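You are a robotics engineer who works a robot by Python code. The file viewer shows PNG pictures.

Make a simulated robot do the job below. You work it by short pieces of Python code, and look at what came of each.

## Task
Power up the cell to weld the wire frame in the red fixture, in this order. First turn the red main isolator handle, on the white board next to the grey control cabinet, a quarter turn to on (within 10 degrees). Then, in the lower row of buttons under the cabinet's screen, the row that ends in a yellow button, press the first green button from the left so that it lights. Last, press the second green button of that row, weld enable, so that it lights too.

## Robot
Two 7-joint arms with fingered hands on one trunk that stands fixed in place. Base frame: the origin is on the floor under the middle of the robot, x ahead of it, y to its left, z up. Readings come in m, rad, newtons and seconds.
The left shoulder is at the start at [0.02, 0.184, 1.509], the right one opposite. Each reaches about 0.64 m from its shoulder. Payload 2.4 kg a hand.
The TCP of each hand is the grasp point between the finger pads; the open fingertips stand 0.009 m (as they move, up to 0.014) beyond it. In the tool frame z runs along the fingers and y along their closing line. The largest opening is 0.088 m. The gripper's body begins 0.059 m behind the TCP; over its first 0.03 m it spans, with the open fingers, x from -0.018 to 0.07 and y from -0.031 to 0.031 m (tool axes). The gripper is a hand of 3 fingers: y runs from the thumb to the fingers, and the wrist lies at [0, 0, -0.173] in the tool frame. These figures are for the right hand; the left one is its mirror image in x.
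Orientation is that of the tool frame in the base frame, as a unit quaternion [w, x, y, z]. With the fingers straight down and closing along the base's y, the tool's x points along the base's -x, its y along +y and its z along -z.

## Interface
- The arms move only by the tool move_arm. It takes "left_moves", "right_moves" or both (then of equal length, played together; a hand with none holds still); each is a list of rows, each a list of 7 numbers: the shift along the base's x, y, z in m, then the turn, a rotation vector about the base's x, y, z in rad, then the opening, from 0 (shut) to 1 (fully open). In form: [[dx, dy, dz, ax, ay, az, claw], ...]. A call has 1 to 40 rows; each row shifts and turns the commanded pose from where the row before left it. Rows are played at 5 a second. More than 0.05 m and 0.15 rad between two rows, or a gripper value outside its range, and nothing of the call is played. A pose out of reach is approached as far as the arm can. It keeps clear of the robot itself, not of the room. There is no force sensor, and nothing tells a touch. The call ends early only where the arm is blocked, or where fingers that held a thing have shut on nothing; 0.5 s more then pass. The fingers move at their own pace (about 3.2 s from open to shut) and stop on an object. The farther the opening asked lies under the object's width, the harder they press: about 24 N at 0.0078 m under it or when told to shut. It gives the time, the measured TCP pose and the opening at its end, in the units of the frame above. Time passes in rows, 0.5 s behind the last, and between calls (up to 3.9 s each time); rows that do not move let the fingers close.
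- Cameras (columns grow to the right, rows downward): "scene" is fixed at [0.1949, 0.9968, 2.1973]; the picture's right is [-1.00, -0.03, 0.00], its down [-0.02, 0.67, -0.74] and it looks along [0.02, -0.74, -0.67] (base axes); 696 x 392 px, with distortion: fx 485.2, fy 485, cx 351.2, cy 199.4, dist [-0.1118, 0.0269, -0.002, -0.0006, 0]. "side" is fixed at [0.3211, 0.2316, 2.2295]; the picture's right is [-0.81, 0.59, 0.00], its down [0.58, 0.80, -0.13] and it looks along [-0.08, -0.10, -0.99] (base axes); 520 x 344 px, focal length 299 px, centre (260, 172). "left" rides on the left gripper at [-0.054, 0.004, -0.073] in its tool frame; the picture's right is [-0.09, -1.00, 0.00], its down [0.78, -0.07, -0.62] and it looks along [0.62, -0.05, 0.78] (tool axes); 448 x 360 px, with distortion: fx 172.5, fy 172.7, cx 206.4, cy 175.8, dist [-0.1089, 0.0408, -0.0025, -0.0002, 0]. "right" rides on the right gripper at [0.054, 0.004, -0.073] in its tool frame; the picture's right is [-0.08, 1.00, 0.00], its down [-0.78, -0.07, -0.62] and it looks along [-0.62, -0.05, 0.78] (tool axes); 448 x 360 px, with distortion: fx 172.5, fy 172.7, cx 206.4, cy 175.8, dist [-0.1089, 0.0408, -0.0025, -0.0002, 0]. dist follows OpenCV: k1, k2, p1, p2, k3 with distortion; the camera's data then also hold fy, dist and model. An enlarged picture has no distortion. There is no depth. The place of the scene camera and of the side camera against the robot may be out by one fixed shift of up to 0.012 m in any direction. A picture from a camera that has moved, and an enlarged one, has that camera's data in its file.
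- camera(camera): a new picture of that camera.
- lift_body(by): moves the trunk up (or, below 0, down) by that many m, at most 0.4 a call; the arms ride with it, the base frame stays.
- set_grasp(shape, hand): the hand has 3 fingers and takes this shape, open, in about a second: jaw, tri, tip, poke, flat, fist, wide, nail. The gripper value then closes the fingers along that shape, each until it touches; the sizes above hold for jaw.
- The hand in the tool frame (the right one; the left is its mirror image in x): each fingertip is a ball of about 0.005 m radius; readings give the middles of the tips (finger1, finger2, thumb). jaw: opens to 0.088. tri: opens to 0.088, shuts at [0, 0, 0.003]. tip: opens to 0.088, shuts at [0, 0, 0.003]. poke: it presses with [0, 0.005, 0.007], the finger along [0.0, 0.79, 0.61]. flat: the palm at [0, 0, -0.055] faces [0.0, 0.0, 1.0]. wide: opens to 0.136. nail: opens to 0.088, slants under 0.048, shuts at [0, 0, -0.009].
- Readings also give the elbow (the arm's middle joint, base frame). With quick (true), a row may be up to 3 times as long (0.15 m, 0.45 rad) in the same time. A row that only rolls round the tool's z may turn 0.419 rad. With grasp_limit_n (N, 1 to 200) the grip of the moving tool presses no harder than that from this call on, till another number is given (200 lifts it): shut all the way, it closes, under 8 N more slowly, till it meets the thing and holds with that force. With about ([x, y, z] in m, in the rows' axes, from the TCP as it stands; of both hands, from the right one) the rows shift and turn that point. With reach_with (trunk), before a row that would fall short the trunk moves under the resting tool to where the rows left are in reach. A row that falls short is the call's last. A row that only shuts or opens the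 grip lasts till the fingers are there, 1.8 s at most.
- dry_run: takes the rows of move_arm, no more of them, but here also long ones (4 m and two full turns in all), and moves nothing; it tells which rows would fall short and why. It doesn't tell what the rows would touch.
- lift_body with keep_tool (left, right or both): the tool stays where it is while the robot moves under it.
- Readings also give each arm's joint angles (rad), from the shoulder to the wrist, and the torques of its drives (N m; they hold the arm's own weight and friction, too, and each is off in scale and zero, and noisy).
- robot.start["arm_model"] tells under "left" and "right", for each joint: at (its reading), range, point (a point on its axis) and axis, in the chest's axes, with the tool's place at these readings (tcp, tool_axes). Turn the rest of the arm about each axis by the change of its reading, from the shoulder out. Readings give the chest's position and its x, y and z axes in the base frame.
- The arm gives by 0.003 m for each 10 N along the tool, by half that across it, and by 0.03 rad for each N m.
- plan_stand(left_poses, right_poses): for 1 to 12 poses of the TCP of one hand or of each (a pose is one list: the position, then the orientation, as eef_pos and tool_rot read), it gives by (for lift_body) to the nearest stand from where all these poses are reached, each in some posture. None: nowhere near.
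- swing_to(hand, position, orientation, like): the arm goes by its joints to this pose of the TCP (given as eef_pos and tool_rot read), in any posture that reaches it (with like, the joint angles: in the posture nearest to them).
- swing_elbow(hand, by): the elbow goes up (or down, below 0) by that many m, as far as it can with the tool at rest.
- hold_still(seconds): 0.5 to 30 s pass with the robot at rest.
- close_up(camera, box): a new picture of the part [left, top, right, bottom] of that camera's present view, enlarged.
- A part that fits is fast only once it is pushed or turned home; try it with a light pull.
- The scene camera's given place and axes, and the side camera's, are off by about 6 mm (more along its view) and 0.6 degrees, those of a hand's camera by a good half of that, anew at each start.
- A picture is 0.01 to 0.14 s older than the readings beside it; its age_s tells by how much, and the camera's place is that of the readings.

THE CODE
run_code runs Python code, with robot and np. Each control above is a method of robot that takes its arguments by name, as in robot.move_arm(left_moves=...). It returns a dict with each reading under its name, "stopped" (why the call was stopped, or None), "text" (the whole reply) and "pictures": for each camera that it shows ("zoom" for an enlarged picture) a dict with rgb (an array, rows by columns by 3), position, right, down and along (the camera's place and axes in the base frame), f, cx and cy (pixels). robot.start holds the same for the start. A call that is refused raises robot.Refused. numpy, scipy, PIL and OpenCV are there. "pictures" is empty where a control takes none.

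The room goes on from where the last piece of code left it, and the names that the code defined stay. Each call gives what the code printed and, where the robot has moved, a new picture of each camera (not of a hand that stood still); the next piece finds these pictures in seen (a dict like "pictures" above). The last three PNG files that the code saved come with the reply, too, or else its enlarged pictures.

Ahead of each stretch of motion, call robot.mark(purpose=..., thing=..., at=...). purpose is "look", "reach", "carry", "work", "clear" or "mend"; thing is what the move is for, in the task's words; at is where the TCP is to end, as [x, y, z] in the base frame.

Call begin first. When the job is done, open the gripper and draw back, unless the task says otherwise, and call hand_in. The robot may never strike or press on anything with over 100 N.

Request:
begin()

```text
The code runs in /workdir/runs/start0.
time_s: 0.0
left_eef_pos: [0.2529, 0.2064, 1.5665]
left_tool_rot: [0.001, 0.0, 1.0, 0.0]
left_gripper_width: 0.0876
left_shape: jaw
left_fingertips: [[-0.0081, 0.0491, 0.0031], [0.0085, 0.0496, 0.0027], [0.0004, -0.0506, 0.0029]]
left_joint angles: [2.677, 0.874, 1.138, 1.792, 2.327, 1.873, -0.689]
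left_joint torques: [2.78, -2.45, 2.31, -1.26, 0.01, 0.0, 0.02]
left_elbow: [0.1051, 0.35, 1.6535]
right_eef_pos: [0.3611, -0.1023, 1.5121]
right_tool_rot: [-0.001, 0.001, 1.0, -0.001]
right_gripper_width: 0.0879
right_shape: jaw
right_fingertips: [[0.0083, 0.0492, 0.0048], [-0.0087, 0.0483, 0.0042], [0.0003, -0.0502, 0.0038]]
right_joint angles: [2.361, 0.351, 1.044, 1.339, 2.323, 1.585, 2.363]
right_joint torques: [6.1, -0.18, 1.61, -1.62, 0.04, -0.01, 0.01]
right_elbow: [0.1938, -0.2454, 1.6624]
trunk travel left (down, up): [-0.722, 0.108]
chest position: [0.0009, 0.0, 1.5074]
chest axes: [[1.0, 0.0, -0.0002], [0.0, 1.0, -0.0001], [0.0002, 0.0001, 1.0]]
at 0 s; pictures: scene, right, left, side
```

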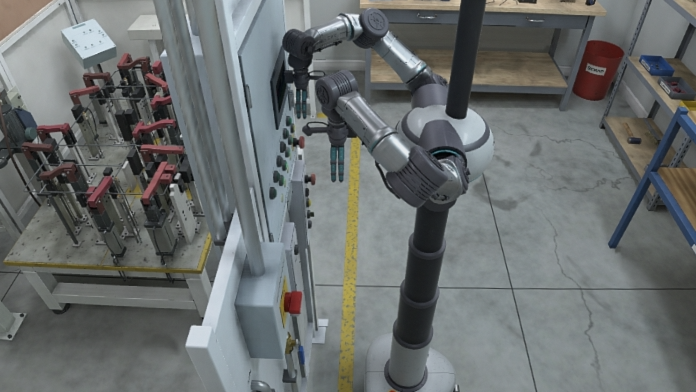

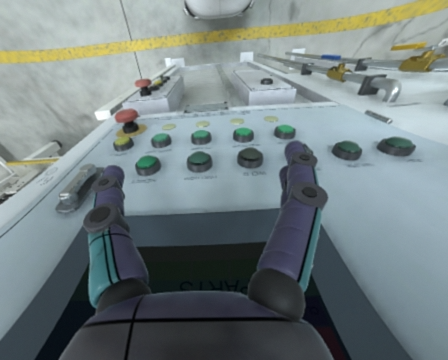

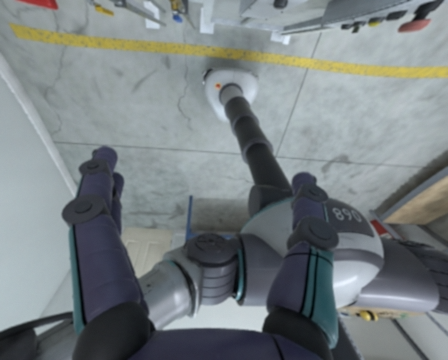

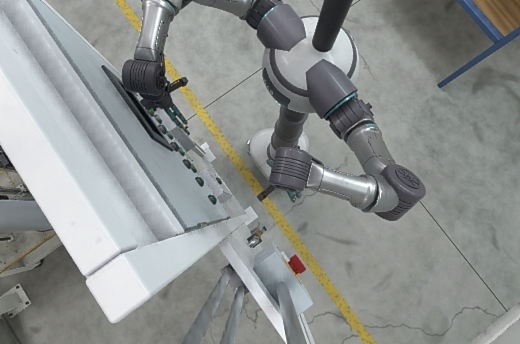

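```python
print(robot.start.keys())
print(robot.start['arm_model'])
for k,p in robot.start['pictures'].items():
    print(k,{a:b for a,b in p.items() if a!='rgb'})
z1=robot.close_up(camera='scene',box=[240,260,340,360])
z2=robot.close_up(camera='side',box=[255,230,335,310])
z3=robot.close_up(camera='scene',box=[250,105,350,205])
for z in (z1,z2,z3):
    print(z['text']); print({a:(b if a!='rgb' else b.shape) for a,b in z['pictures']['zoom'].items()})
```

```text
dict_keys(['stopped', 'text', 'time_s', 'left_eef_pos', 'left_tool_rot', 'left_gripper_width', 'left_shape', 'left_fingertips', 'left_joint angles', 'left_joint torques', 'left_elbow', 'right_eef_pos', 'right_tool_rot', 'right_gripper_width', 'right_shape', 'right_fingertips', 'right_joint angles', 'right_joint torques', 'right_elbow', 'trunk travel left (down, up)', 'chest position', 'chest axes', 'pictures', 'arm_model'])
{'left': {'at': [2.67716, 0.87354, 1.13761, 1.79228, 2.3274, 1.87274, -0.68888], 'range': [[-1.15192, 2.96706], [-0.40143, 2.56563], [-2.56563, 2.56563], [0.03491, 2.51327], [-2.86234, 2.86234], [-2.00713, 2.00713], [-3.00197, 3.00197]], 'point': [[0.0196, 0.1231, 0.0002], [0.0196, 0.1842, 0.0002], [0.0403, 0.2392, 0.0415], [0.1064, 0.3523, 0.149], [0.1606, 0.3165, 0.1872], [0.2517, 0.2058, 0.2319], [0.2517, 0.2059, 0.1769]], 'axis': [[0.0, -1.0, -0.0001], [-0.8942, 0.0, 0.4477], [-0.2874, -0.7666, -0.5742], [0.6676, 0.2695, -0.694], [-0.6069, 0.737, -0.2976], [0.7719, 0.6358, 0.0003], [-0.0004, -0.0001, 1.0]], 'slides': [False, False, False, False, False, False, False], 'tcp': [0.2518, 0.2059, 0.0588], 'tool_axes': [[-1.0, -0.0002, -0.0004], [-0.0002, 1.0, 0.0001], [0.0004, 0.0001, -1.0]]}, 'right': {'at': [2.36091, 0.35099, 1.04388, 1.33954, 2.32216, 1.58493, 2.36318], 'range': [[-1.15192,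 2.96706], [-0.40143, 2.56563], [-2.56563, 2.56563], [0.03491, 2.51327], [-2.86234, 2.86234], [-2.00713, 2.00713], [-3.00197, 3.00197]], 'point': [[0.0196, -0.1233, 0.0002], [0.0196, -0.1844, 0.0002], [0.067, -0.2091, 0.0481], [0.1925, -0.2454, 0.1561], [0.2556, -0.2088, 0.175], [0.3611, -0.102, 0.1771], [0.3611, -0.102, 0.1221]], 'axis': [[0.0, -1.0, -0.0001], [0.7106, 0.0, -0.7036], [0.6607, -0.3439, 0.6673], [-0.4926, 0.4721, 0.731], [0.7028, 0.7113, 0.0143], [-0.7113, 0.7029, 0.0005], [-0.0004, 0.0004, -1.0]], 'slides': [False, False, False, False, False, False, False], 'tcp': [0.3611, -0.1019, 0.004], 'tool_axes': [[-1.0, 0.0009, 0.0004], [0.0009, 1.0, 0.0004], [-0.0004, 0.0004, -1.0]]}}
scene {'position': array([0.1949, 0.9968, 2.1973]), 'right': array([-0.9995, -0.0327,  0.    ]), 'down': array([-0.022 ,  0.6726, -0.7397]), 'along': array([ 0.0242, -0.7393, -0.6729]), 'f': 485.2, 'cx': 351.2, 'cy': 199.4, 'fy': 485.0, 'dist': array([-0.1118,  0.0269, -0.002 , -0.0006,  0.    ]), 'model': 'radial', 'age_s': 0.1}
right {'position': array([ 0.3087, -0.0971,  1.5843]), 'right': array([ 8.600e-02,  9.963e-01, -4.000e-04]), 'down': array([ 0.7813, -0.0672,  0.6204]), 'along': array([ 0.6181, -0.0537, -0.7842]), 'f': 172.5, 'cx': 206.4, 'cy': 175.8, 'fy': 172.7, 'dist': array([-0.1089,  0.0408, -0.0025, -0.0002,  0.    ]), 'model': 'radial', 'age_s': 0.091}
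left {'position': array([0.3065, 0.2101, 1.6388]), 'right': array([ 0.0861, -0.9963,  0.0021]), 'down': array([-0.7812, -0.0662,  0.6207]), 'along': array([-0.6183, -0.055 , -0.784 ]), 'f': 172.5, 'cx': 206.4, 'cy': 175.8, 'fy': 172.7, 'dist': array([-0.1089,  0.0408, -0.0025, -0.0002,  0.    ]), 'model': 'radial', 'age_s': 0.096}
side {'position': array([0.3211, 0.2316, 2.2295]), 'right': array([-0.8084,  0.5887,  0.    ]), 'down': array([ 0.5838,  0.8017, -0.1284]), 'along': array([-0.0756, -0.1038, -0.9917]), 'f': 299.2, 'cx': 260.0, 'cy': 172.0, 'age_s': 0.076}
3.77 times; it has an f, cx and cy of its own
{'position': array([0.1949, 0.9968, 2.1973]), 'right': array([-0.9995, -0.0327,  0.    ]), 'down': array([-0.022 ,  0.6726, -0.7397]), 'along': array([ 0.0242, -0.7393, -0.6729]), 'f': 1830.9, 'cx': 582.8, 'cy': -229.3, 'age_s': 0.1, 'rgb': (390, 696, 3)}
4.30 times; it has an f, cx and cy of its own
{'position': array([0.3211, 0.2316, 2.2295]), 'right': array([-0.8084,  0.5887,  0.    ]), 'down': array([ 0.5838,  0.8017, -0.1284]), 'along': array([-0.0756, -0.1038, -0.9917]), 'f': 1286.7, 'cx': 109.5, 'cy': -249.4, 'age_s': 0.076, 'rgb': (344, 520, 3)}
3.87 times; it has an f, cx and cy of its own
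{'position': array([0.1949, 0.9968, 2.1973]), 'right': array([-0.9995, -0.0327,  0.    ]), 'down': array([-0.022 ,  0.6726, -0.7397]), 'along': array([ 0.0242, -0.7393, -0.6729]), 'f': 1875.8, 'cx': 547.4, 'cy': 367.5, 'age_s': 0.1, 'rgb': (390, 696, 3)}
at 0 s; pictures: 002_zoom.png, 003_zoom.png, 004_zoom.png
```

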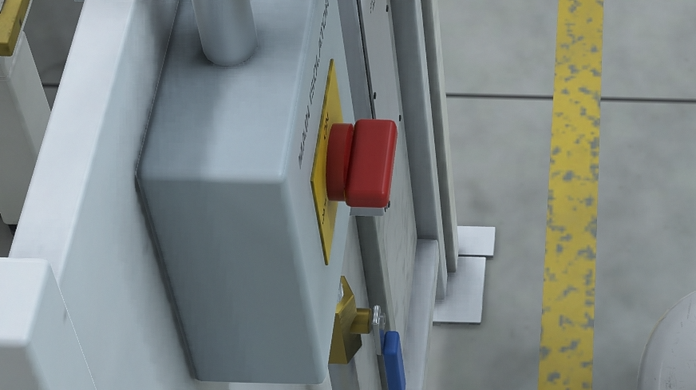

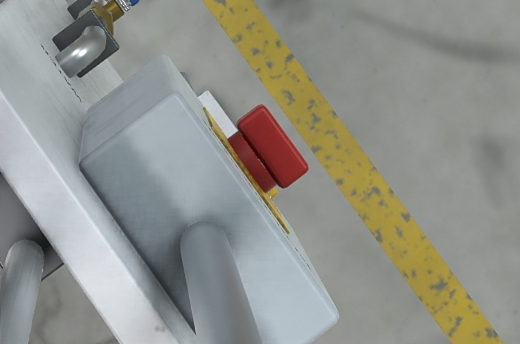

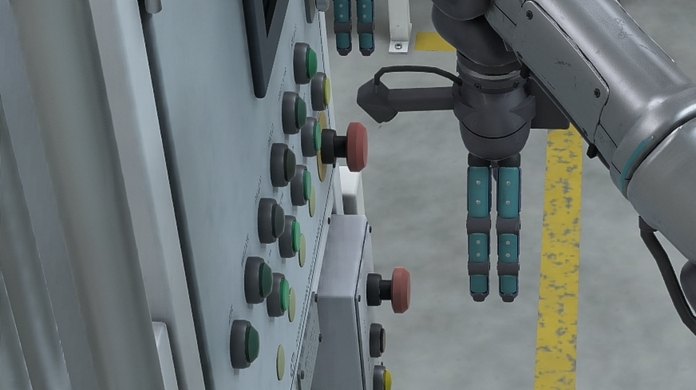

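```python
import cv2
from PIL import Image
from scipy.spatial.transform import Rotation as Rot
def ray(p,u,v):
    if 'dist' in p:
        K=np.array([[p['f'],0,p['cx']],[0,p.get('fy',p['f']),p['cy']],[0,0,1]])
        x,y=cv2.undistortPoints(np.array([[[u,v]]],float),K,np.array(p['dist']))[0,0]
    else:
        x=(u-p['cx'])/p['f']; y=(v-p['cy'])/p['f']
    d=x*p['right']+y*p['down']+p['along']
    return np.array(p['position']),d/np.linalg.norm(d)
def tri(*rays):
    A=np.zeros((3,3));b=np.zeros(3)
    for o,d in rays:
        M=np.eye(3)-np.outer(d,d);A+=M;b+=M@o
    x=np.linalg.solve(A,b)
    return x,[np.linalg.norm(np.cross(x-o,d)) for o,d in rays]
def proj(p,X):
    X=np.array(X)-p['position']
    c=np.array([X@p['right'],X@p['down'],X@p['along']])
    if 'dist' in p:
        K=np.array([[p['f'],0,p['cx']],[0,p.get('fy',p['f']),p['cy']],[0,0,1]])
        return cv2.projectPoints(c[None],np.zeros(3),np.zeros(3),K,np.array(p['dist']))[0][0,0]
    return np.array([p['cx']+p['f']*c[0]/c[2],p['cy']+p['f']*c[1]/c[2]])
def zoom(cam,box):
    return robot.close_up(camera=cam,box=box)['pictures']['zoom']
Z1,Z2,Z3=[z['pictures']['zoom'] for z in (z1,z2,z3)]
Z4=zoom('right',[100,85,320,205])
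Z5=zoom('scene',[262,272,322,332])
Z6=zoom('side',[266,240,326,295])
```

```text
at 0 s; pictures: 005_zoom.png, 006_zoom.png, 007_zoom.png
```

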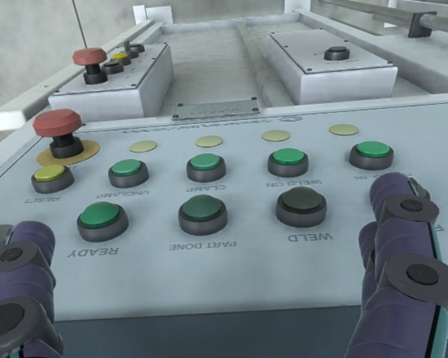

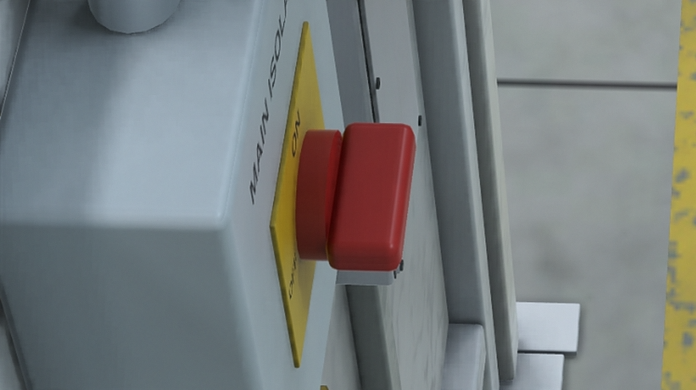

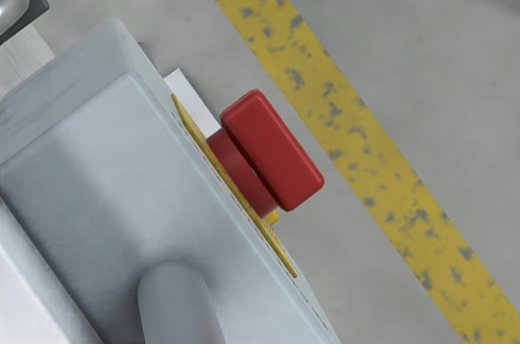

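```python
np.set_printoptions(precision=4,suppress=True)
for a,b in [((346,124),(220,115)),((413,125),(257,89)),((394,250),(326,183)),((329,243),(286,212)),((306,22),(172,94)),((272,226),(296,277))]:
    print(tri(ray(Z5,*a),ray(Z6,*b)))
Z7=zoom('right',[220,105,310,177])
Z8=zoom('right',[310,115,430,195])
Z9=zoom('side',[150,110,240,220])
```

```text
(array([0.3356, 0.386 , 1.3789]), [np.float64(0.003911999957775008), np.float64(0.003911999957775078)])
(array([0.3147, 0.3863, 1.3796]), [np.float64(0.002828038705200787), np.float64(0.0028280387052008276)])
(array([0.3147, 0.436 , 1.3814]), [np.float64(0.003231963784760484), np.float64(0.003231963784760391)])
(array([0.3358, 0.4351, 1.3827]), [np.float64(0.0027140623200400276), np.float64(0.002714062320039945)])
(array([0.3482, 0.3629, 1.4024]), [np.float64(0.005387444864310529), np.float64(0.0053874448643105475)])
(array([0.3481, 0.4511, 1.4141]), [np.float64(0.0030014209511823823), np.float64(0.0030014209511823897)])
at 0 s; pictures: 008_zoom.png, 009_zoom.png, 010_zoom.png
```

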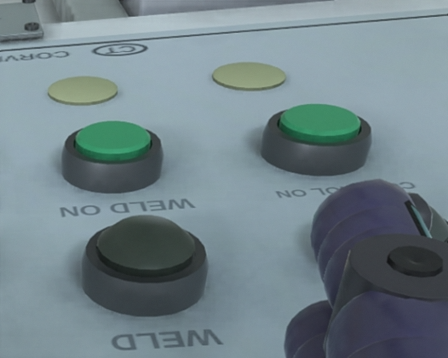

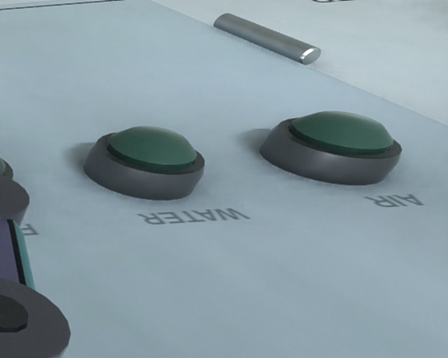

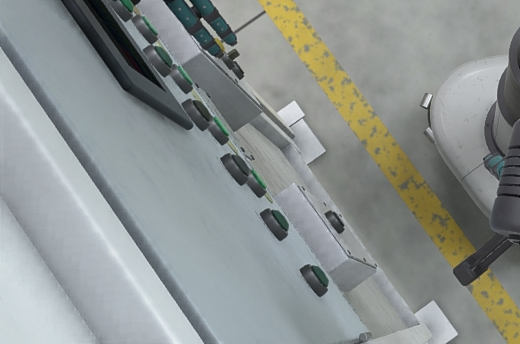

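```python
Z10=zoom('scene',[262,150,312,200])
Z11=zoom('side',[172,140,229,197])
for nm,a,b,c in [('control',(320,120),(285,295),(259,181)),('weld',(113,137),(296,236),(221,127))]:
    print(nm,tri(ray(Z7,*a),ray(Z3,*b),ray(Z9,*c)),tri(ray(Z7,*a),ray(Z3,*b)),tri(ray(Z3,*b),ray(Z9,*c)))
for nm,a,b in [('clamp',(205,160),(307,185)),('unclamp',(127,166),(317,136)),('reset',(49,172),(327,91)),('estop',(56,117),(365,147))]:
    print(nm,tri(ray(Z4,*a),ray(Z3,*b)))
Z12=zoom('scene',[275,85,355,190])
```

```text
control (array([0.408 , 0.0105, 1.3581]), [np.float64(0.006051177845398578), np.float64(0.0031126600392255635), np.float64(0.008323085127594183)]) (array([0.4106, 0.0056, 1.3583]), [np.float64(0.0009873896797721296), np.float64(0.000987389679772123)]) (array([0.404 , 0.0209, 1.371 ]), [np.float64(0.002380564884368386), np.float64(0.0023805648843685163)])
weld (array([ 0.4069, -0.0507,  1.363 ]), [np.float64(0.004868985512682091), np.float64(0.0028288791746695725), np.float64(0.007137669304890223)]) (array([ 0.4097, -0.0546,  1.3624]), [np.float64(0.00013923716708410933), np.float64(0.00013923716708425258)]) (array([ 0.404 , -0.0412,  1.3733]), [np.float64(0.002791546000730593), np.float64(0.002791546000730565)])
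clamp (array([ 0.4088, -0.1138,  1.3634]), [np.float64(0.000426166808202738), np.float64(0.0004261668082027395)])
unclamp (array([ 0.4072, -0.169 ,  1.3681]), [np.float64(0.0011236533433015517), np.float64(0.0011236533433015522)])
reset (array([ 0.4056, -0.2237,  1.3718]), [np.float64(0.001436968989993296), np.float64(0.0014369689899931385)])
estop (array([ 0.3827, -0.2322,  1.3143]), [np.float64(0.0009562513110606989), np.float64(0.0009562513110606622)])
at 0 s; pictures: 011_zoom.png, 012_zoom.png, 013_zoom.png
```

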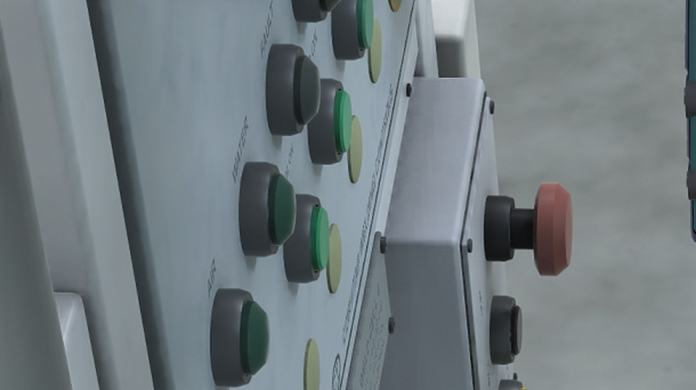

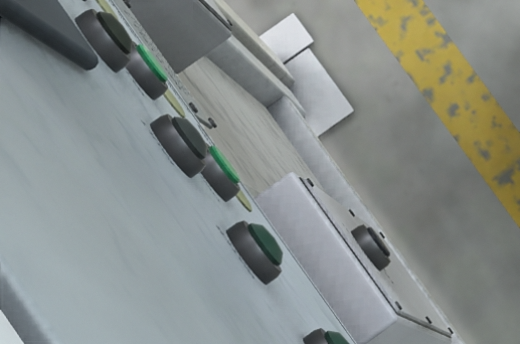

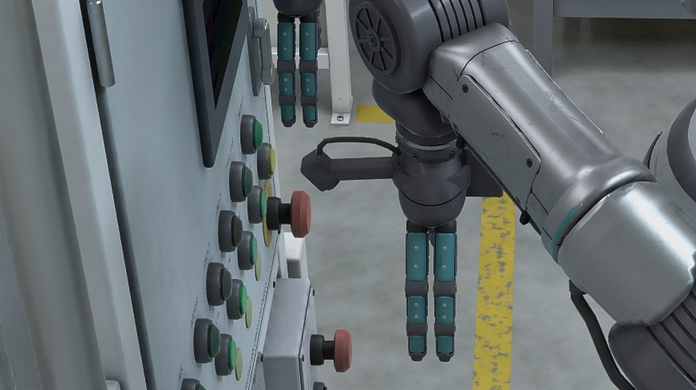

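```python
def q2R(q): return Rot.from_quat([q[1],q[2],q[3],q[0]])
def R2q(R):
    q=R.as_quat(); return [q[3],q[0],q[1],q[2]]
def axes(y,z):
    y=np.array(y,float);z=np.array(z,float);z/=np.linalg.norm(z);y-=z*(y@z);y/=np.linalg.norm(y)
    return Rot.from_matrix(np.c_[np.cross(y,z),y,z])
def seg(p0,R0,p1,R1,n,g0,g1=None,ease=True,via=None):
    if g1 is None:g1=g0
    p0=np.array(p0,float);p1=np.array(p1,float)
    t=np.linspace(0,1,n+1); s=(0.5*t+0.5*(3*t**2-2*t**3)) if ease else t
    if via is None: P=p0+np.outer(s,p1-p0)
    else: P=np.outer((1-s)**2,p0)+np.outer(2*s*(1-s),via)+np.outer(s**2,p1)
    rv=(R1*R0.inv()).as_rotvec()
    return [[*map(float,P[i+1]-P[i]),*map(float,rv*(s[i+1]-s[i])),float(g0+(g1-g0)*t[i+1])] for i in range(n)]
S=robot.start
pL=np.array(S['left_eef_pos']);RL=q2R(S['left_tool_rot'])
pR=np.array(S['right_eef_pos']);RR=q2R(S['right_tool_rot'])
H=np.array([0.325,0.411,1.372])
for yy in ([0,0,-1],[0,0,1]):
    Rg=axes(yy,[1,0,0]); Re=Rot.from_rotvec([np.pi/2,0,0])*Rg
    pre=H-[0.065,0,0]
    rows=seg(pL,RL,pre,Rg,18,1,0.6)+seg(pre,Rg,H,Rg,4,0.6)+seg(H,Rg,H,Re,14,0.6)+seg(H,Re,pre,Re,3,0.6)
    print(yy,robot.dry_run(left_moves=rows)['text'])
# fingertips against the fixed cameras
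for nm,p,R in(('left',pL,RL),('right',pR,RR)):
    for t in S[nm+'_fingertips']:
        X=p+R.apply(t); print(nm,X,proj(Z12,X),proj(Z3,X),proj(Z9,X))
```

```text
[0, 0, -1] every row is in reach
left fingertips at the last pose, as now bent (base frame): [[0.262, 0.46, 1.38], [0.262, 0.46, 1.364], [0.262, 0.361, 1.372]]
[0, 0, 1] left hand would fall short: row 8, 9, 10, 11, 12, 13, 14, 15, 16, 17, 18, 38, 39 (row 8: joint 4 at its end (1 is at the shoulder); short by 0.011 m and 0.087 rad; another posture of the arm reaches the last pose; with reach_with the robot looks for a place from which the rows are in reach)
left fingertips at the last pose, as now bent (base frame): [[0.262, 0.362, 1.364], [0.262, 0.362, 1.38], [0.262, 0.461, 1.372]]
left [0.261  0.2555 1.5634] [405.6027 366.803 ] [467.0159 307.607 ] [551.7789 292.1988]
left [0.2444 0.256  1.5638] [435.8664 367.5309] [498.8173 308.3719] [571.011  278.9036]
left [0.2525 0.1558 1.5636] [430.9461 256.8228] [493.647  192.0388] [478.3468 172.6216]
right [ 0.3529 -0.0531  1.5072] [304.8213 138.0666] [361.1139  67.2486] [219.9872  46.7025]
right [ 0.3699 -0.054   1.5078] [280.6073 136.1936] [335.6696  65.2805] [201.3808  57.8409]
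right [ 0.3607 -0.1525  1.5084] [308.4667  61.8449] [364.9445 -12.8459] [142.0754 -45.3236]
at 0 s; pictures: scene, side
```

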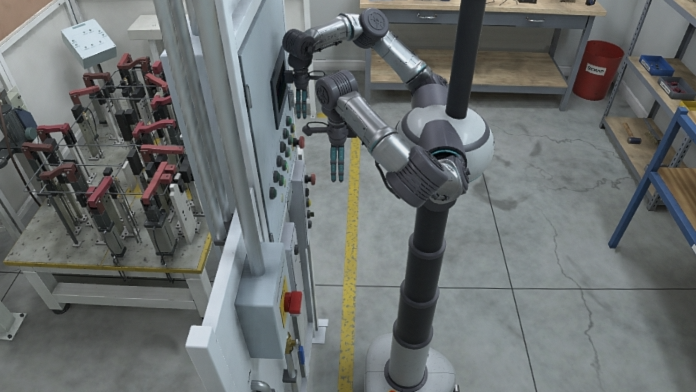

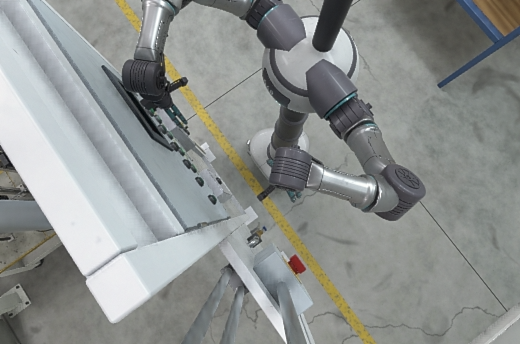

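```python
Rg=axes([0,0,-1],[1,0,0])
pre=np.array([0.272,0.411,1.365])
rows=seg(pL,RL,pre,Rg,18,1,0.55,via=[0.235,0.37,1.42])
print(np.abs(rows).max(0),max(np.linalg.norm(r[3:6]) for r in rows))
d=robot.dry_run(left_moves=rows)['text'];print(d)
if d.startswith('every row'):
    robot.mark(purpose='reach',thing='red main isolator handle',at=pre.tolist())
    r=robot.move_arm(left_moves=rows);print(r['text'])
    cL,cRL=pre.copy(),Rg
```

```text
[0.0031 0.0166 0.0154 0.0838 0.0837 0.0837 0.975 ] 0.14500502025173448
every row is in reach
left fingertips at the last pose, as now bent (base frame): [[0.274, 0.419, 1.317], [0.274, 0.403, 1.317], [0.274, 0.411, 1.416]]
time_s: 4.2
left_eef_pos: [0.2724, 0.4113, 1.365]
left_tool_rot: [-0.501, 0.5, -0.498, 0.501]
left_gripper_width: 0.0489
left_shape: jaw
left_fingertips: [[-0.0077, 0.0286, 0.0041], [0.0083, 0.029, 0.0035], [0.0, -0.0302, 0.0027]]
left_joint angles: [2.299, 2.562, 0.812, 2.077, 2.314, 0.272, -1.388]
left_joint torques: [-1.38, -2.77, 2.93, 1.91, -0.01, 0.01, 0.06]
left_elbow: [-0.111, 0.3304, 1.3695]
right_eef_pos: [0.3607, -0.1023, 1.5124]
right_tool_rot: [-0.002, 0.001, 1.0, -0.001]
right_gripper_width: 0.0879
right_shape: jaw
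right_fingertips: [[0.0083, 0.0492, 0.0048], [-0.0087, 0.0483, 0.0042], [0.0003, -0.0502, 0.0038]]
right_joint angles: [2.361, 0.351, 1.044, 1.34, 2.323, 1.587, 2.363]
right_joint torques: [6.01, -0.16, 1.76, -1.81, 0.06, -0.08, 0.02]
right_elbow: [0.1945, -0.2465, 1.6637]
left joints allow a turn about the tool's z of: [1.571, -4.887]
trunk travel left (down, up): [-0.722, 0.108]
chest position: [0.0007, 0.0, 1.5074]
chest axes: [[1.0, 0.0, -0.0001], [0.0, 1.0, -0.0001], [0.0001, 0.0001, 1.0]]
at 4 s; pictures: scene, left, side
```

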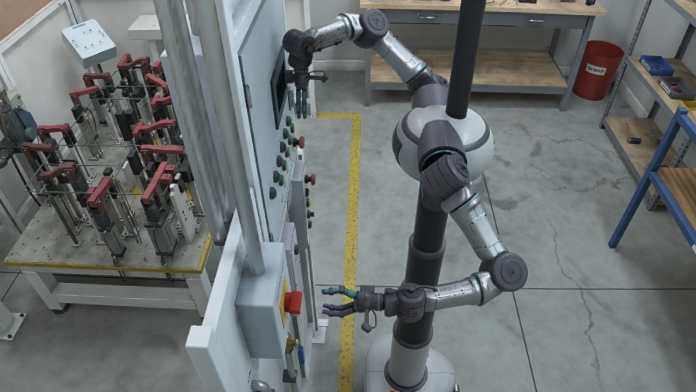

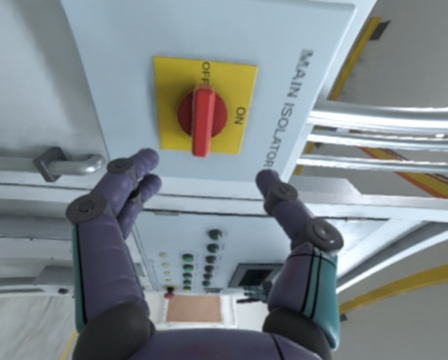

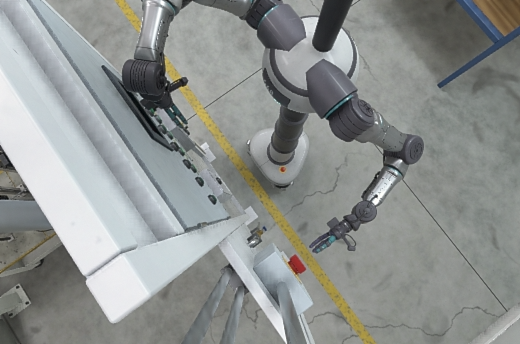

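```python
A1=zoom('left',[120,45,300,205])
A2=zoom('scene',[272,277,342,329])
A3=zoom('side',[272,228,346,286])
pL=np.array(r['left_eef_pos']);RL=q2R(r['left_tool_rot'])
for t in r['left_fingertips']:
    X=pL+RL.apply(t); print(X,proj(A1,X),proj(A2,X),proj(A3,X))
print(A1['f'],A2['f'],A3['f'])
```

```text
[0.2766 0.419  1.3364] [100.0146 236.5751] [453.3709 296.0952] [267.9232 155.4653]
[0.276  0.4029 1.336 ] [104.6085 290.8066] [459.7609 249.4853] [248.9657 127.6099]
[0.275  0.4114 1.3952] [333.9824 283.0574] [452.4652 149.6931] [282.1284 158.0738]
364.6 3543.5 1774.8
at 4 s; pictures: 020_zoom.png, 021_zoom.png, 022_zoom.png
```

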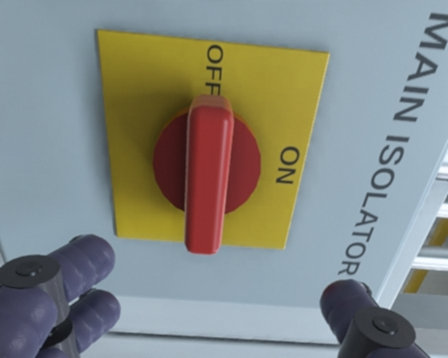

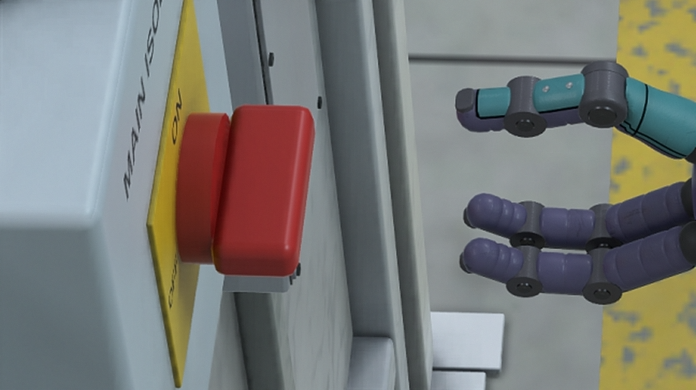

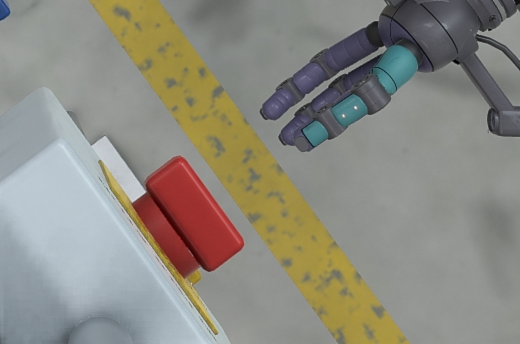

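```python
from scipy.optimize import least_squares
cams=['scene','side','left','right']
def cproj(p,X,c):
    M=np.array([p['right'],p['down'],p['along']])
    v=Rot.from_rotvec(c[3:]).apply(M@(np.array(X)-p['position'])-c[:3])
    return np.array([p['cx']+p['f']*v[0]/v[2],p['cy']+p['f']*v[1]/v[2]]),v[2]
def cray(p,u,v,c):
    M=np.array([p['right'],p['down'],p['along']])
    d=M.T@Rot.from_rotvec(c[3:]).inv().apply([(u-p['cx'])/p['f'],(v-p['cy'])/p['f'],1])
    return p['position']+M.T@c[:3],d/np.linalg.norm(d)
def tips(r,h): return np.array(r[h+'_eef_pos'])+q2R(r[h+'_tool_rot']).apply(r[h+'_fingertips'])
T0L,T0R,T1L=tips(S,'left'),tips(S,'right'),tips(r,'left')
known=[('scene',Z12,T0L[0],(416,353)),('scene',Z12,T0L[1],(445,353)),('scene',Z12,T0R[0],(310,121)),('scene',Z12,T0R[1],(288,120)),
('side',Z9,T0R[0],(230,39)),('side',Z9,T0R[1],(214,50)),
('scene',A2,T1L[0],(478,258)),('scene',A2,T1L[1],(483,213)),('scene',A2,T1L[2],(475,113)),
('side',A3,T1L[0],(288,135)),('side',A3,T1L[1],(270,109)),('side',A3,T1L[2],(304,140)),
('left',A1,T1L[0],(91,256)),('left',A1,T1L[1],(100,309)),('left',A1,T1L[2],(343,302))]
plate=[('left',A1,(1,-1),(97,29)),('left',A1,(1,1),(329,53)),('left',A1,(-1,1),(285,250)),('left',A1,(-1,-1),(116,236)),
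('scene',Z5,(1,1),(274,226)),('scene',Z5,(1,-1),(299,367)),('scene',Z5,(-1,1),(308,22)),('side',A3,(-1,1),(102,160)),('side',A3,(1,1),(218,333))]
def res(x):
    C=dict(zip(cams,x[:24].reshape(4,6))); e=[]
    for k in cams:
        s=1 if k in('scene','side') else .6
        e+=list(C[k][:3]/(np.array([.005,.005,.008])*s))+list(C[k][3:]/(0.008*s))
    for k,p,X,uv in known:
        q,z=cproj(p,X,C[k]); e+=list((q-uv)*z/p['f']/0.001)
    c=x[24:27];a=x[27];yaw=x[28]
    for k,p,(i,j),uv in plate:
        X=c+a*np.array([-i*np.sin(yaw),i*np.cos(yaw),j])
        q,z=cproj(p,X,C[k]); e+=list((q-uv)*z/p['f']/0.0005)
    return np.array(e)
x0=np.r_[np.zeros(24),.355,.411,1.365,.04,0]
o=least_squares(res,x0,x_scale=.01);C=dict(zip(cams,o.x[:24].reshape(4,6)))
print(C,o.x[24:],o.cost,np.sqrt(np.diag(np.linalg.inv(o.jac.T@o.jac)))[24:])
for a,b,c in [((413,125),(257,89),(219,252)),((394,250),(326,183),(233,111))]:
    print(tri(cray(Z5,*a,C['scene']),cray(Z6,*b,C['side']),cray(A1,*c,C['left'])))
for a,b in [((346,124),(220,115)),((329,243),(286,212))]:
    print(tri(cray(Z5,*a,C['scene']),cray(Z6,*b,C['side'])))
def onx(ry,x): o,d=ry; return o+d*(x-o[0])/d[0]
for uv in [(189,107),(233,110),(219,254),(186,252)]: print(onx(cray(A1,*uv,C['left']),0.324))
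```

```text
{'scene': array([-0.0035, -0.0077, -0.0062,  0.0159,  0.0013, -0.0056]), 'side': array([ 0.004 ,  0.0126, -0.0046, -0.0031,  0.0156, -0.0063]), 'left': array([-0.0003, -0.0033,  0.0032,  0.0118,  0.0059,  0.0021]), 'right': array([ 0.,  0., -0., -0., -0., -0.])} [ 0.3588  0.4122  1.3598  0.0413 -0.0162] 156.08733379144442 [0.0005 0.0005 0.0006 0.0002 0.0056]
(array([0.3255, 0.3897, 1.3672]), [np.float64(0.0005168715369496009), np.float64(0.0015114583725746897), np.float64(0.0011112665360583462)])
(array([0.3261, 0.4397, 1.3676]), [np.float64(0.000955666914602099), np.float64(0.0016757044511481359), np.float64(0.0011828484440477719)])
(array([0.347 , 0.39  , 1.3676]), [np.float64(0.00022117181606595452), np.float64(0.00022117181606597168)])
(array([0.3473, 0.4396, 1.372 ]), [np.float64(0.0009827256735872934), np.float64(0.0009827256735873682)])
[0.324  0.4392 1.3534]
[0.324  0.4395 1.3666]
[0.324  0.3884 1.367 ]
[0.324  0.3882 1.3543]
at 4 s; pictures: none, as the robot has not moved
```

```python
e=res(o.x);print(e[:24].reshape(4,6));
for k,v in zip(known+plate,e[24:].reshape(-1,2)):print(k[0],k[3],v)
for uv in [(97,29),(329,53),(285,250),(116,236)]: print(onx(ray(A1,*uv),0.358),onx(cray(A1,*uv,C['left']),0.358))
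for uv in [(274,226),(299,367),(308,22)]: print(onx(cray(Z5,*uv,C['scene']),0.358))
print(A1['position'],pL+RL.apply([-0.054,0.004,-0.073]))
B1=zoom('left',[115,135,190,210]);B2=zoom('left',[240,150,315,225]);B3=zoom('left',[140,50,275,160])
for t in T1L: print(proj(B1,t),proj(B2,t))
```

```text
[[-0.7073 -1.539  -0.7715  1.9835  0.1588 -0.7004]
 [ 0.8065  2.5168 -0.5691 -0.3937  1.9456 -0.7906]
 [-0.0901 -1.1088  0.6605  2.452   1.2382  0.4377]
 [ 0.      0.     -0.     -0.     -0.     -0.    ]]
scene (416, 353) [-0.8637  0.097 ]
scene (445, 353) [-0.2598  0.4097]
scene (310, 121) [0.6894 0.975 ]
scene (288, 120) [-0.8252  0.4584]
side (230, 39) [ 0.8537 -1.5747]
side (214, 50) [-0.9739 -1.458 ]
scene (478, 258) [-0.2403  0.3582]
scene (483, 213) [ 0.0086 -0.0056]
scene (475, 113) [0.223  0.7066]
side (288, 135) [ 0.8795 -1.1513]
side (270, 109) [ 0.3214 -1.998 ]
side (304, 140) [-0.3109 -3.097 ]
left (91, 256) [ 1.866  -2.6699]
left (100, 309) [ 1.0936 -2.5124]
left (343, 302) [-0.3345 -2.4611]
left (97, 29) [-0.9932 -0.466 ]
left (329, 53) [ 1.1839 -0.0772]
left (285, 250) [-1.0013  1.4801]
left (116, 236) [-0.5162  2.6991]
scene (274, 226) [-1.1451  0.4553]
scene (299, 367) [-0.0688  2.994 ]
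scene (308, 22) [ 1.7763 -5.1017]
side (102, 160) [ 3.4387 10.8616]
side (218, 333) [-3.742  -5.9711]
[0.358  0.4543 1.3194] [0.358  0.4534 1.3194]
[0.358  0.4545 1.4025] [0.358  0.4535 1.4002]
[0.358  0.3711 1.4037] [0.358  0.3718 1.4014]
[0.358  0.3718 1.3194] [0.358  0.3725 1.319 ]
[0.358  0.4564 1.406 ]
[0.358  0.4575 1.3279]
[0.358  0.3766 1.4044]
[0.1999 0.4643 1.3598] [0.1993 0.4651 1.3606]
[227.6422  68.048 ] [-363.2053   -2.7322]
[237.7005 186.7891] [-353.2844  114.3875]
[739.92   169.8219] [142.0779  97.652 ]
at 4 s; pictures: 023_zoom.png, 024_zoom.png, 025_zoom.png
```

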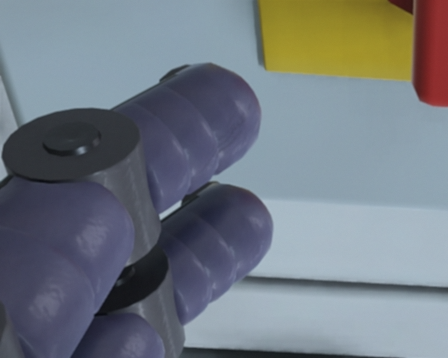

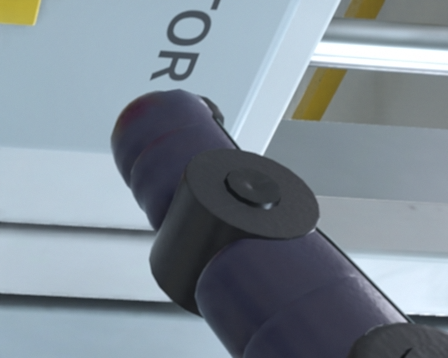

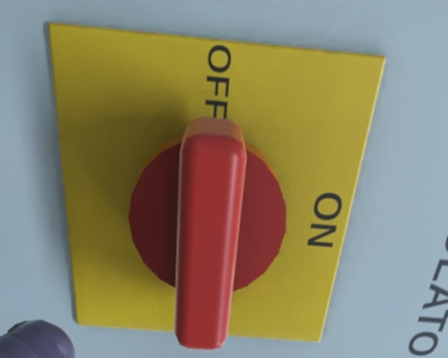

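```python
plate[7]=('side',A3,(-1,-1),(101,160))
known[12:15]=[('left',B1,T1L[0],(210,113)),('left',B1,T1L[1],(226,228)),('left',B2,T1L[2],(161,139))]
o=least_squares(res,x0,x_scale=.01);C=dict(zip(cams,o.x[:24].reshape(4,6)))
print(C,o.x[24:],o.cost,np.sqrt(np.diag(np.linalg.inv(o.jac.T@o.jac)))[24:])
e=res(o.x)
for k,v in zip(known+plate,e[24:].reshape(-1,2)):print(k[0],k[3],v)
for a,b,c in [((413,125),(257,89),(219,252)),((394,250),(326,183),(233,111))]:
    print(tri(cray(Z5,*a,C['scene']),cray(Z6,*b,C['side']),cray(A1,*c,C['left'])))
for a,b in [((346,124),(220,115)),((329,243),(286,212))]:
    print(tri(cray(Z5,*a,C['scene']),cray(Z6,*b,C['side'])))
for uv in [(189,107),(233,110),(219,254),(186,252)]: print(onx(cray(A1,*uv,C['left']),0.325))
```

```text
{'scene': array([-0.0047, -0.0026, -0.0054,  0.0118,  0.0004, -0.0036]), 'side': array([-0.0041,  0.0027, -0.0014,  0.0061,  0.0065, -0.0041]), 'left': array([ 0.0001, -0.0046,  0.0062,  0.0004, -0.0002, -0.0017]), 'right': array([ 0.,  0., -0., -0., -0., -0.])} [ 0.3583  0.4151  1.3615  0.0397 -0.0024] 12.526998133027302 [0.0005 0.0005 0.0006 0.0002 0.0061]
scene (416, 353) [-0.5029 -1.0943]
scene (445, 353) [ 0.1126 -0.7527]
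scene (310, 121) [1.1855 0.7212]
scene (288, 120) [-0.3287  0.1725]
side (230, 39) [ 0.9352 -0.0147]
side (214, 50) [-1.0137  0.1499]
scene (478, 258) [-0.5316 -0.2671]
scene (483, 213) [-0.2665 -0.6134]
scene (475, 113) [ 0.065  -0.1701]
side (288, 135) [0.5249 0.9412]
side (270, 109) [0.013  0.1103]
side (304, 140) [-0.0814 -0.4414]
left (210, 113) [-0.3049 -0.8609]
left (226, 228) [-0.668  -0.0502]
left (161, 139) [-0.207  -0.2213]
left (97, 29) [ 0.4699 -0.2746]
left (329, 53) [ 0.6303 -0.0104]
left (285, 250) [-1.2269 -0.5424]
left (116, 236) [0.7214 1.1354]
scene (274, 226) [-0.0229  0.4958]
scene (299, 367) [0.0545 0.2767]
scene (308, 22) [0.0078 0.1782]
side (101, 160) [-0.1608 -0.2998]
side (218, 333) [-0.1102 -0.0184]
(array([0.3252, 0.3903, 1.3675]), [np.float64(0.0007357775739742529), np.float64(0.0013925367183711432), np.float64(0.0013549403935069284)])
(array([0.3252, 0.4399, 1.3677]), [np.float64(0.00027282409132621137), np.float64(0.0003981623092146377), np.float64(0.00044527078352653234)])
(array([0.3464, 0.3888, 1.3646]), [np.float64(0.0009308722832234694), np.float64(0.0009308722832235168)])
(array([0.3466, 0.4386, 1.3692]), [np.float64(0.0002983928542826779), np.float64(0.0002983928542827198)])
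[0.325  0.4404 1.3547]
[0.325  0.4407 1.3676]
[0.325  0.391  1.3681]
[0.325  0.3908 1.3556]
at 4 s; pictures: none, as the robot has not moved
```

```python
G=np.array([0.332,0.4149,1.3615])
Re=Rot.from_rotvec([np.pi/2,0,0])*Rg
rows=seg(cL,Rg,G,Rg,6,0.55,0.36)+[[0,0,0,0,0,0,0.0]]
d=robot.dry_run(left_moves=rows+seg(G,Rg,G,Re,14,0.0))['text'];print(d)
if d.startswith('every row'):
    robot.mark(purpose='reach',thing='red main isolator handle',at=G.tolist())
    r=robot.move_arm(left_moves=rows);print(r['text']);cL=G.copy()
    D1=zoom('left',[110,80,310,240]);D2=zoom('scene',[272,277,342,329]);D3=zoom('side',[272,228,346,286])
```

```text
every row is in reach
left fingertips at the last pose, as now bent (base frame): [[0.335, 0.444, 1.37], [0.335, 0.444, 1.354], [0.334, 0.385, 1.362]]
time_s: 7.4
left_eef_pos: [0.3319, 0.4149, 1.3615]
left_tool_rot: [0.501, -0.5, 0.499, -0.501]
left_gripper_width: 0.012
left_shape: jaw
left_fingertips: [[-0.0084, 0.0107, 0.0027], [0.0081, 0.0117, 0.0029], [-0.0001, -0.0081, 0.003]]
left_joint angles: [2.491, 2.356, 0.611, 1.927, 2.274, 0.138, -1.328]
left_joint torques: [0.08, -4.0, 2.57, 1.38, 0.03, -0.14, 0.07]
left_elbow: [-0.0587, 0.3655, 1.3696]
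right_eef_pos: [0.3612, -0.1023, 1.5123]
right_tool_rot: [-0.002, 0.001, 1.0, -0.001]
right_gripper_width: 0.0879
right_shape: jaw
right_fingertips: [[0.0083, 0.0492, 0.0048], [-0.0087, 0.0483, 0.0042], [0.0003, -0.0502, 0.0038]]
right_joint angles: [2.361, 0.351, 1.044, 1.34, 2.323, 1.587, 2.363]
right_joint torques: [6.19, 0.05, 1.6, -1.84, 0.07, -0.05, 0.01]
right_elbow: [0.1945, -0.2465, 1.6637]
left joints allow a turn about the tool's z of: [2.094, -4.887]
trunk travel left (down, up): [-0.722, 0.108]
chest position: [0.0011, 0.0, 1.5074]
chest axes: [[1.0, -0.0001, -0.0004], [0.0001, 1.0, -0.0001], [0.0004, 0.0001, 1.0]]
at 7 s; pictures: scene, left, side, 028_zoom.png, 029_zoom.png, 030_zoom.png
```

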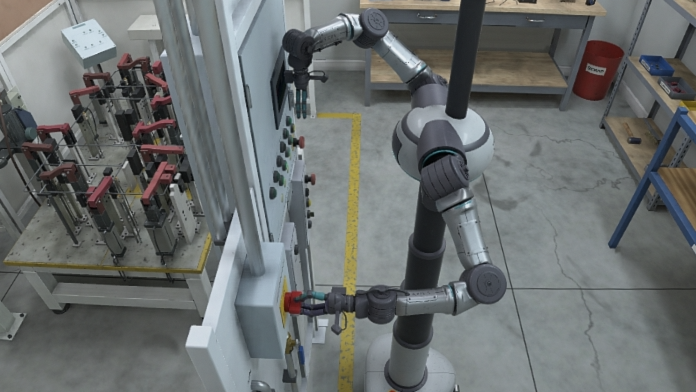

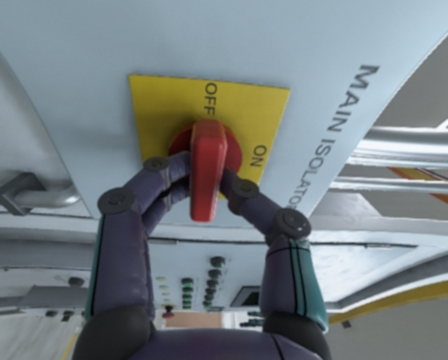

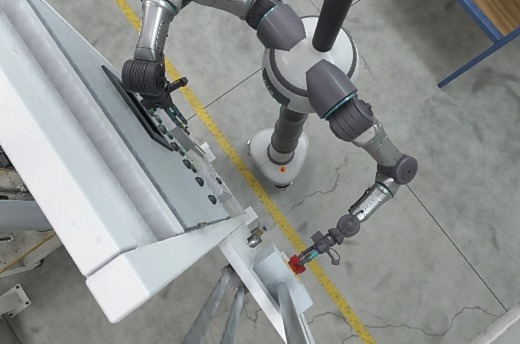

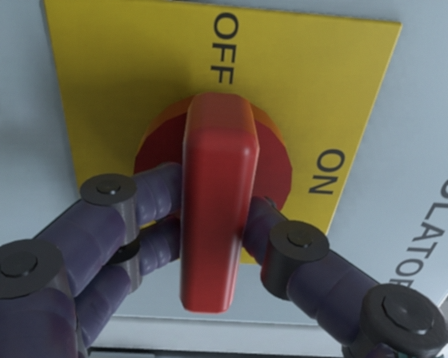

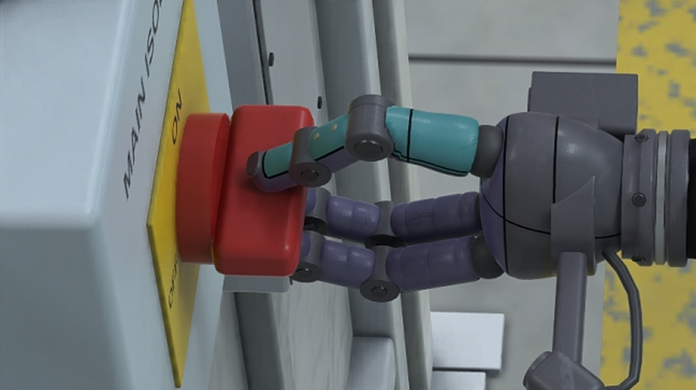

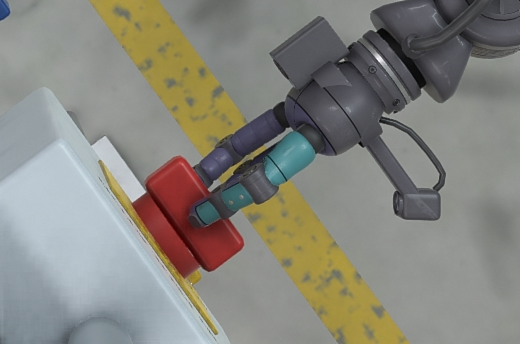

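```python
robot.mark(purpose='work',thing='red main isolator handle',at=G.tolist())
r=robot.move_arm(left_moves=seg(G,Rg,G,Re,14,0.0));print(r['text']);cRL=Re
D1=zoom('left',[110,60,310,240]);D2=zoom('scene',[272,277,342,329]);D3=zoom('side',[272,228,346,286])
```

```text
time_s: 10.7
left_eef_pos: [0.3314, 0.4131, 1.3602]
left_tool_rot: [0.707, 0.003, 0.708, -0.001]
left_gripper_width: 0.0116
left_shape: jaw
left_fingertips: [[-0.0084, 0.0107, 0.0027], [0.0069, 0.01, 0.0034], [0.0005, -0.0089, 0.0019]]
left_joint angles: [2.59, 2.454, 0.639, 1.929, 1.861, 0.258, -2.566]
left_joint torques: [1.54, -4.69, 5.63, 2.07, 0.25, -1.57, 0.07]
left_elbow: [-0.0533, 0.3477, 1.348]
right_eef_pos: [0.3609, -0.1025, 1.5123]
right_tool_rot: [-0.002, 0.001, 1.0, -0.001]
right_gripper_width: 0.0879
right_shape: jaw
right_fingertips: [[0.0083, 0.0492, 0.0048], [-0.0087, 0.0483, 0.0042], [0.0003, -0.0502, 0.0038]]
right_joint angles: [2.363, 0.351, 1.045, 1.337, 2.323, 1.588, 2.363]
right_joint torques: [6.18, -0.02, 1.59, -1.88, 0.05, -0.03, 0.0]
right_elbow: [0.1948, -0.2452, 1.662]
left joints allow a turn about the tool's z of: [0.524, -6.283]
trunk travel left (down, up): [-0.722, 0.108]
chest position: [0.0007, -0.0001, 1.5077]
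chest axes: [[1.0, 0.0, -0.0003], [0.0, 1.0, 0.0001], [0.0003, -0.0001, 1.0]]
at 11 s; pictures: scene, left, side, 033_zoom.png, 034_zoom.png, 035_zoom.png
```

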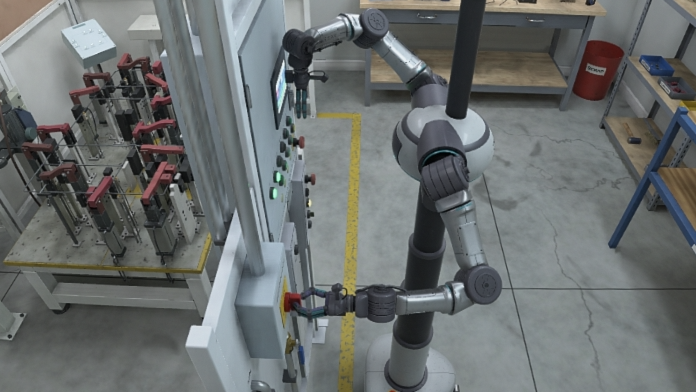

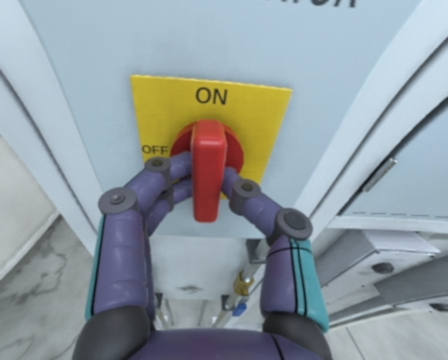

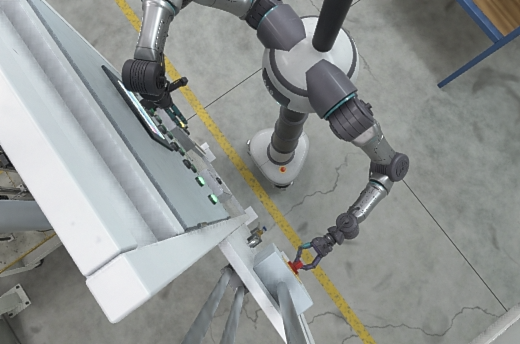

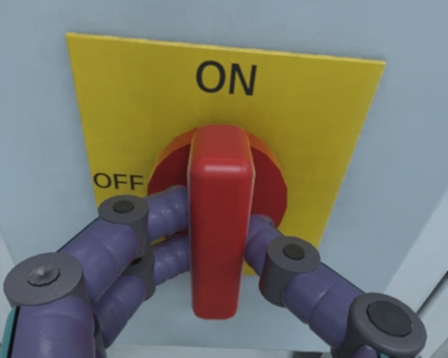

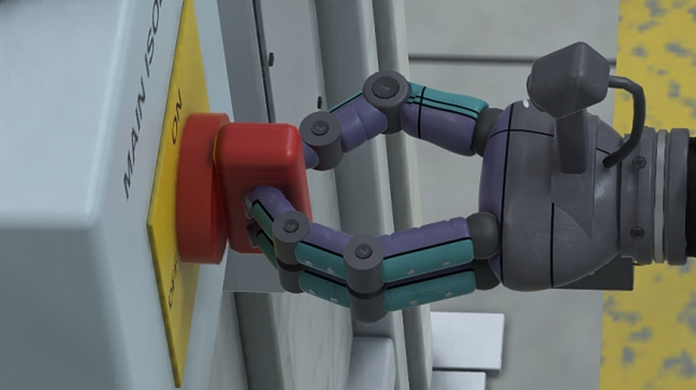

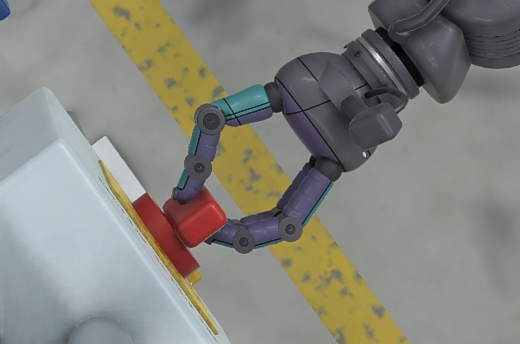

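```python
back=G-[0.065,0,0]
rows=[[0,0,0,0,0,0,0.36]]+seg(G,Re,back,Re,6,0.4,1.0)
d=robot.dry_run(left_moves=rows)['text'];print(d)
if d.startswith('every row'):
    robot.mark(purpose='clear',thing='red main isolator handle',at=back.tolist())
    r=robot.move_arm(left_moves=rows);cL=back.copy()
    robot.mark(purpose='reach',thing='first green button (control on)',at=[0.36,0.005,1.36])
    r=robot.set_grasp(shape='poke',hand='right');print(r['text'])
    E1=zoom('left',[120,45,300,205]);E2=zoom('scene',[268,62,340,130]);E3=zoom('side',[135,75,215,145])
```

```text
every row is in reach
left fingertips at the last pose, as now bent (base frame): [[0.269, 0.426, 1.37], [0.269, 0.425, 1.354], [0.268, 0.406, 1.362]]
time_s: 15.2
left_eef_pos: [0.2664, 0.4133, 1.364]
left_tool_rot: [0.707, 0.0, 0.707, -0.001]
left_gripper_width: 0.0875
left_shape: jaw
left_fingertips: [[-0.0081, 0.0489, 0.0036], [0.0085, 0.0486, 0.0039], [-0.0004, -0.0501, 0.0033]]
left_joint angles: [2.272, 2.559, 0.829, 2.065, 2.398, 0.29, -3.03]
left_joint torques: [-1.09, -2.83, 2.74, 1.73, 0.06, -0.03, -0.02]
left_elbow: [-0.1137, 0.3325, 1.3719]
right_eef_pos: [0.361, -0.1022, 1.5121]
right_tool_rot: [-0.002, 0.001, 1.0, -0.001]
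right_gripper_width: 0.0
right_shape: poke
right_fingertips: [[0.0086, 0.0086, -0.0159], [-0.008, 0.0085, -0.0166], [0.0, 0.013, -0.0032]]
right_joint angles: [2.361, 0.351, 1.044, 1.337, 2.323, 1.587, 2.363]
right_joint torques: [5.9, -0.26, 1.97, -1.69, 0.1, -0.09, 0.04]
right_elbow: [0.1948, -0.2452, 1.662]
trunk travel left (down, up): [-0.722, 0.108]
chest position: [0.0005, 0.0001, 1.508]
chest axes: [[1.0, 0.0, -0.0001], [0.0, 1.0, -0.0001], [0.0001, 0.0001, 1.0]]
at 15 s; pictures: scene, right, left, side, 040_zoom.png, 041_zoom.png, 042_zoom.png
```

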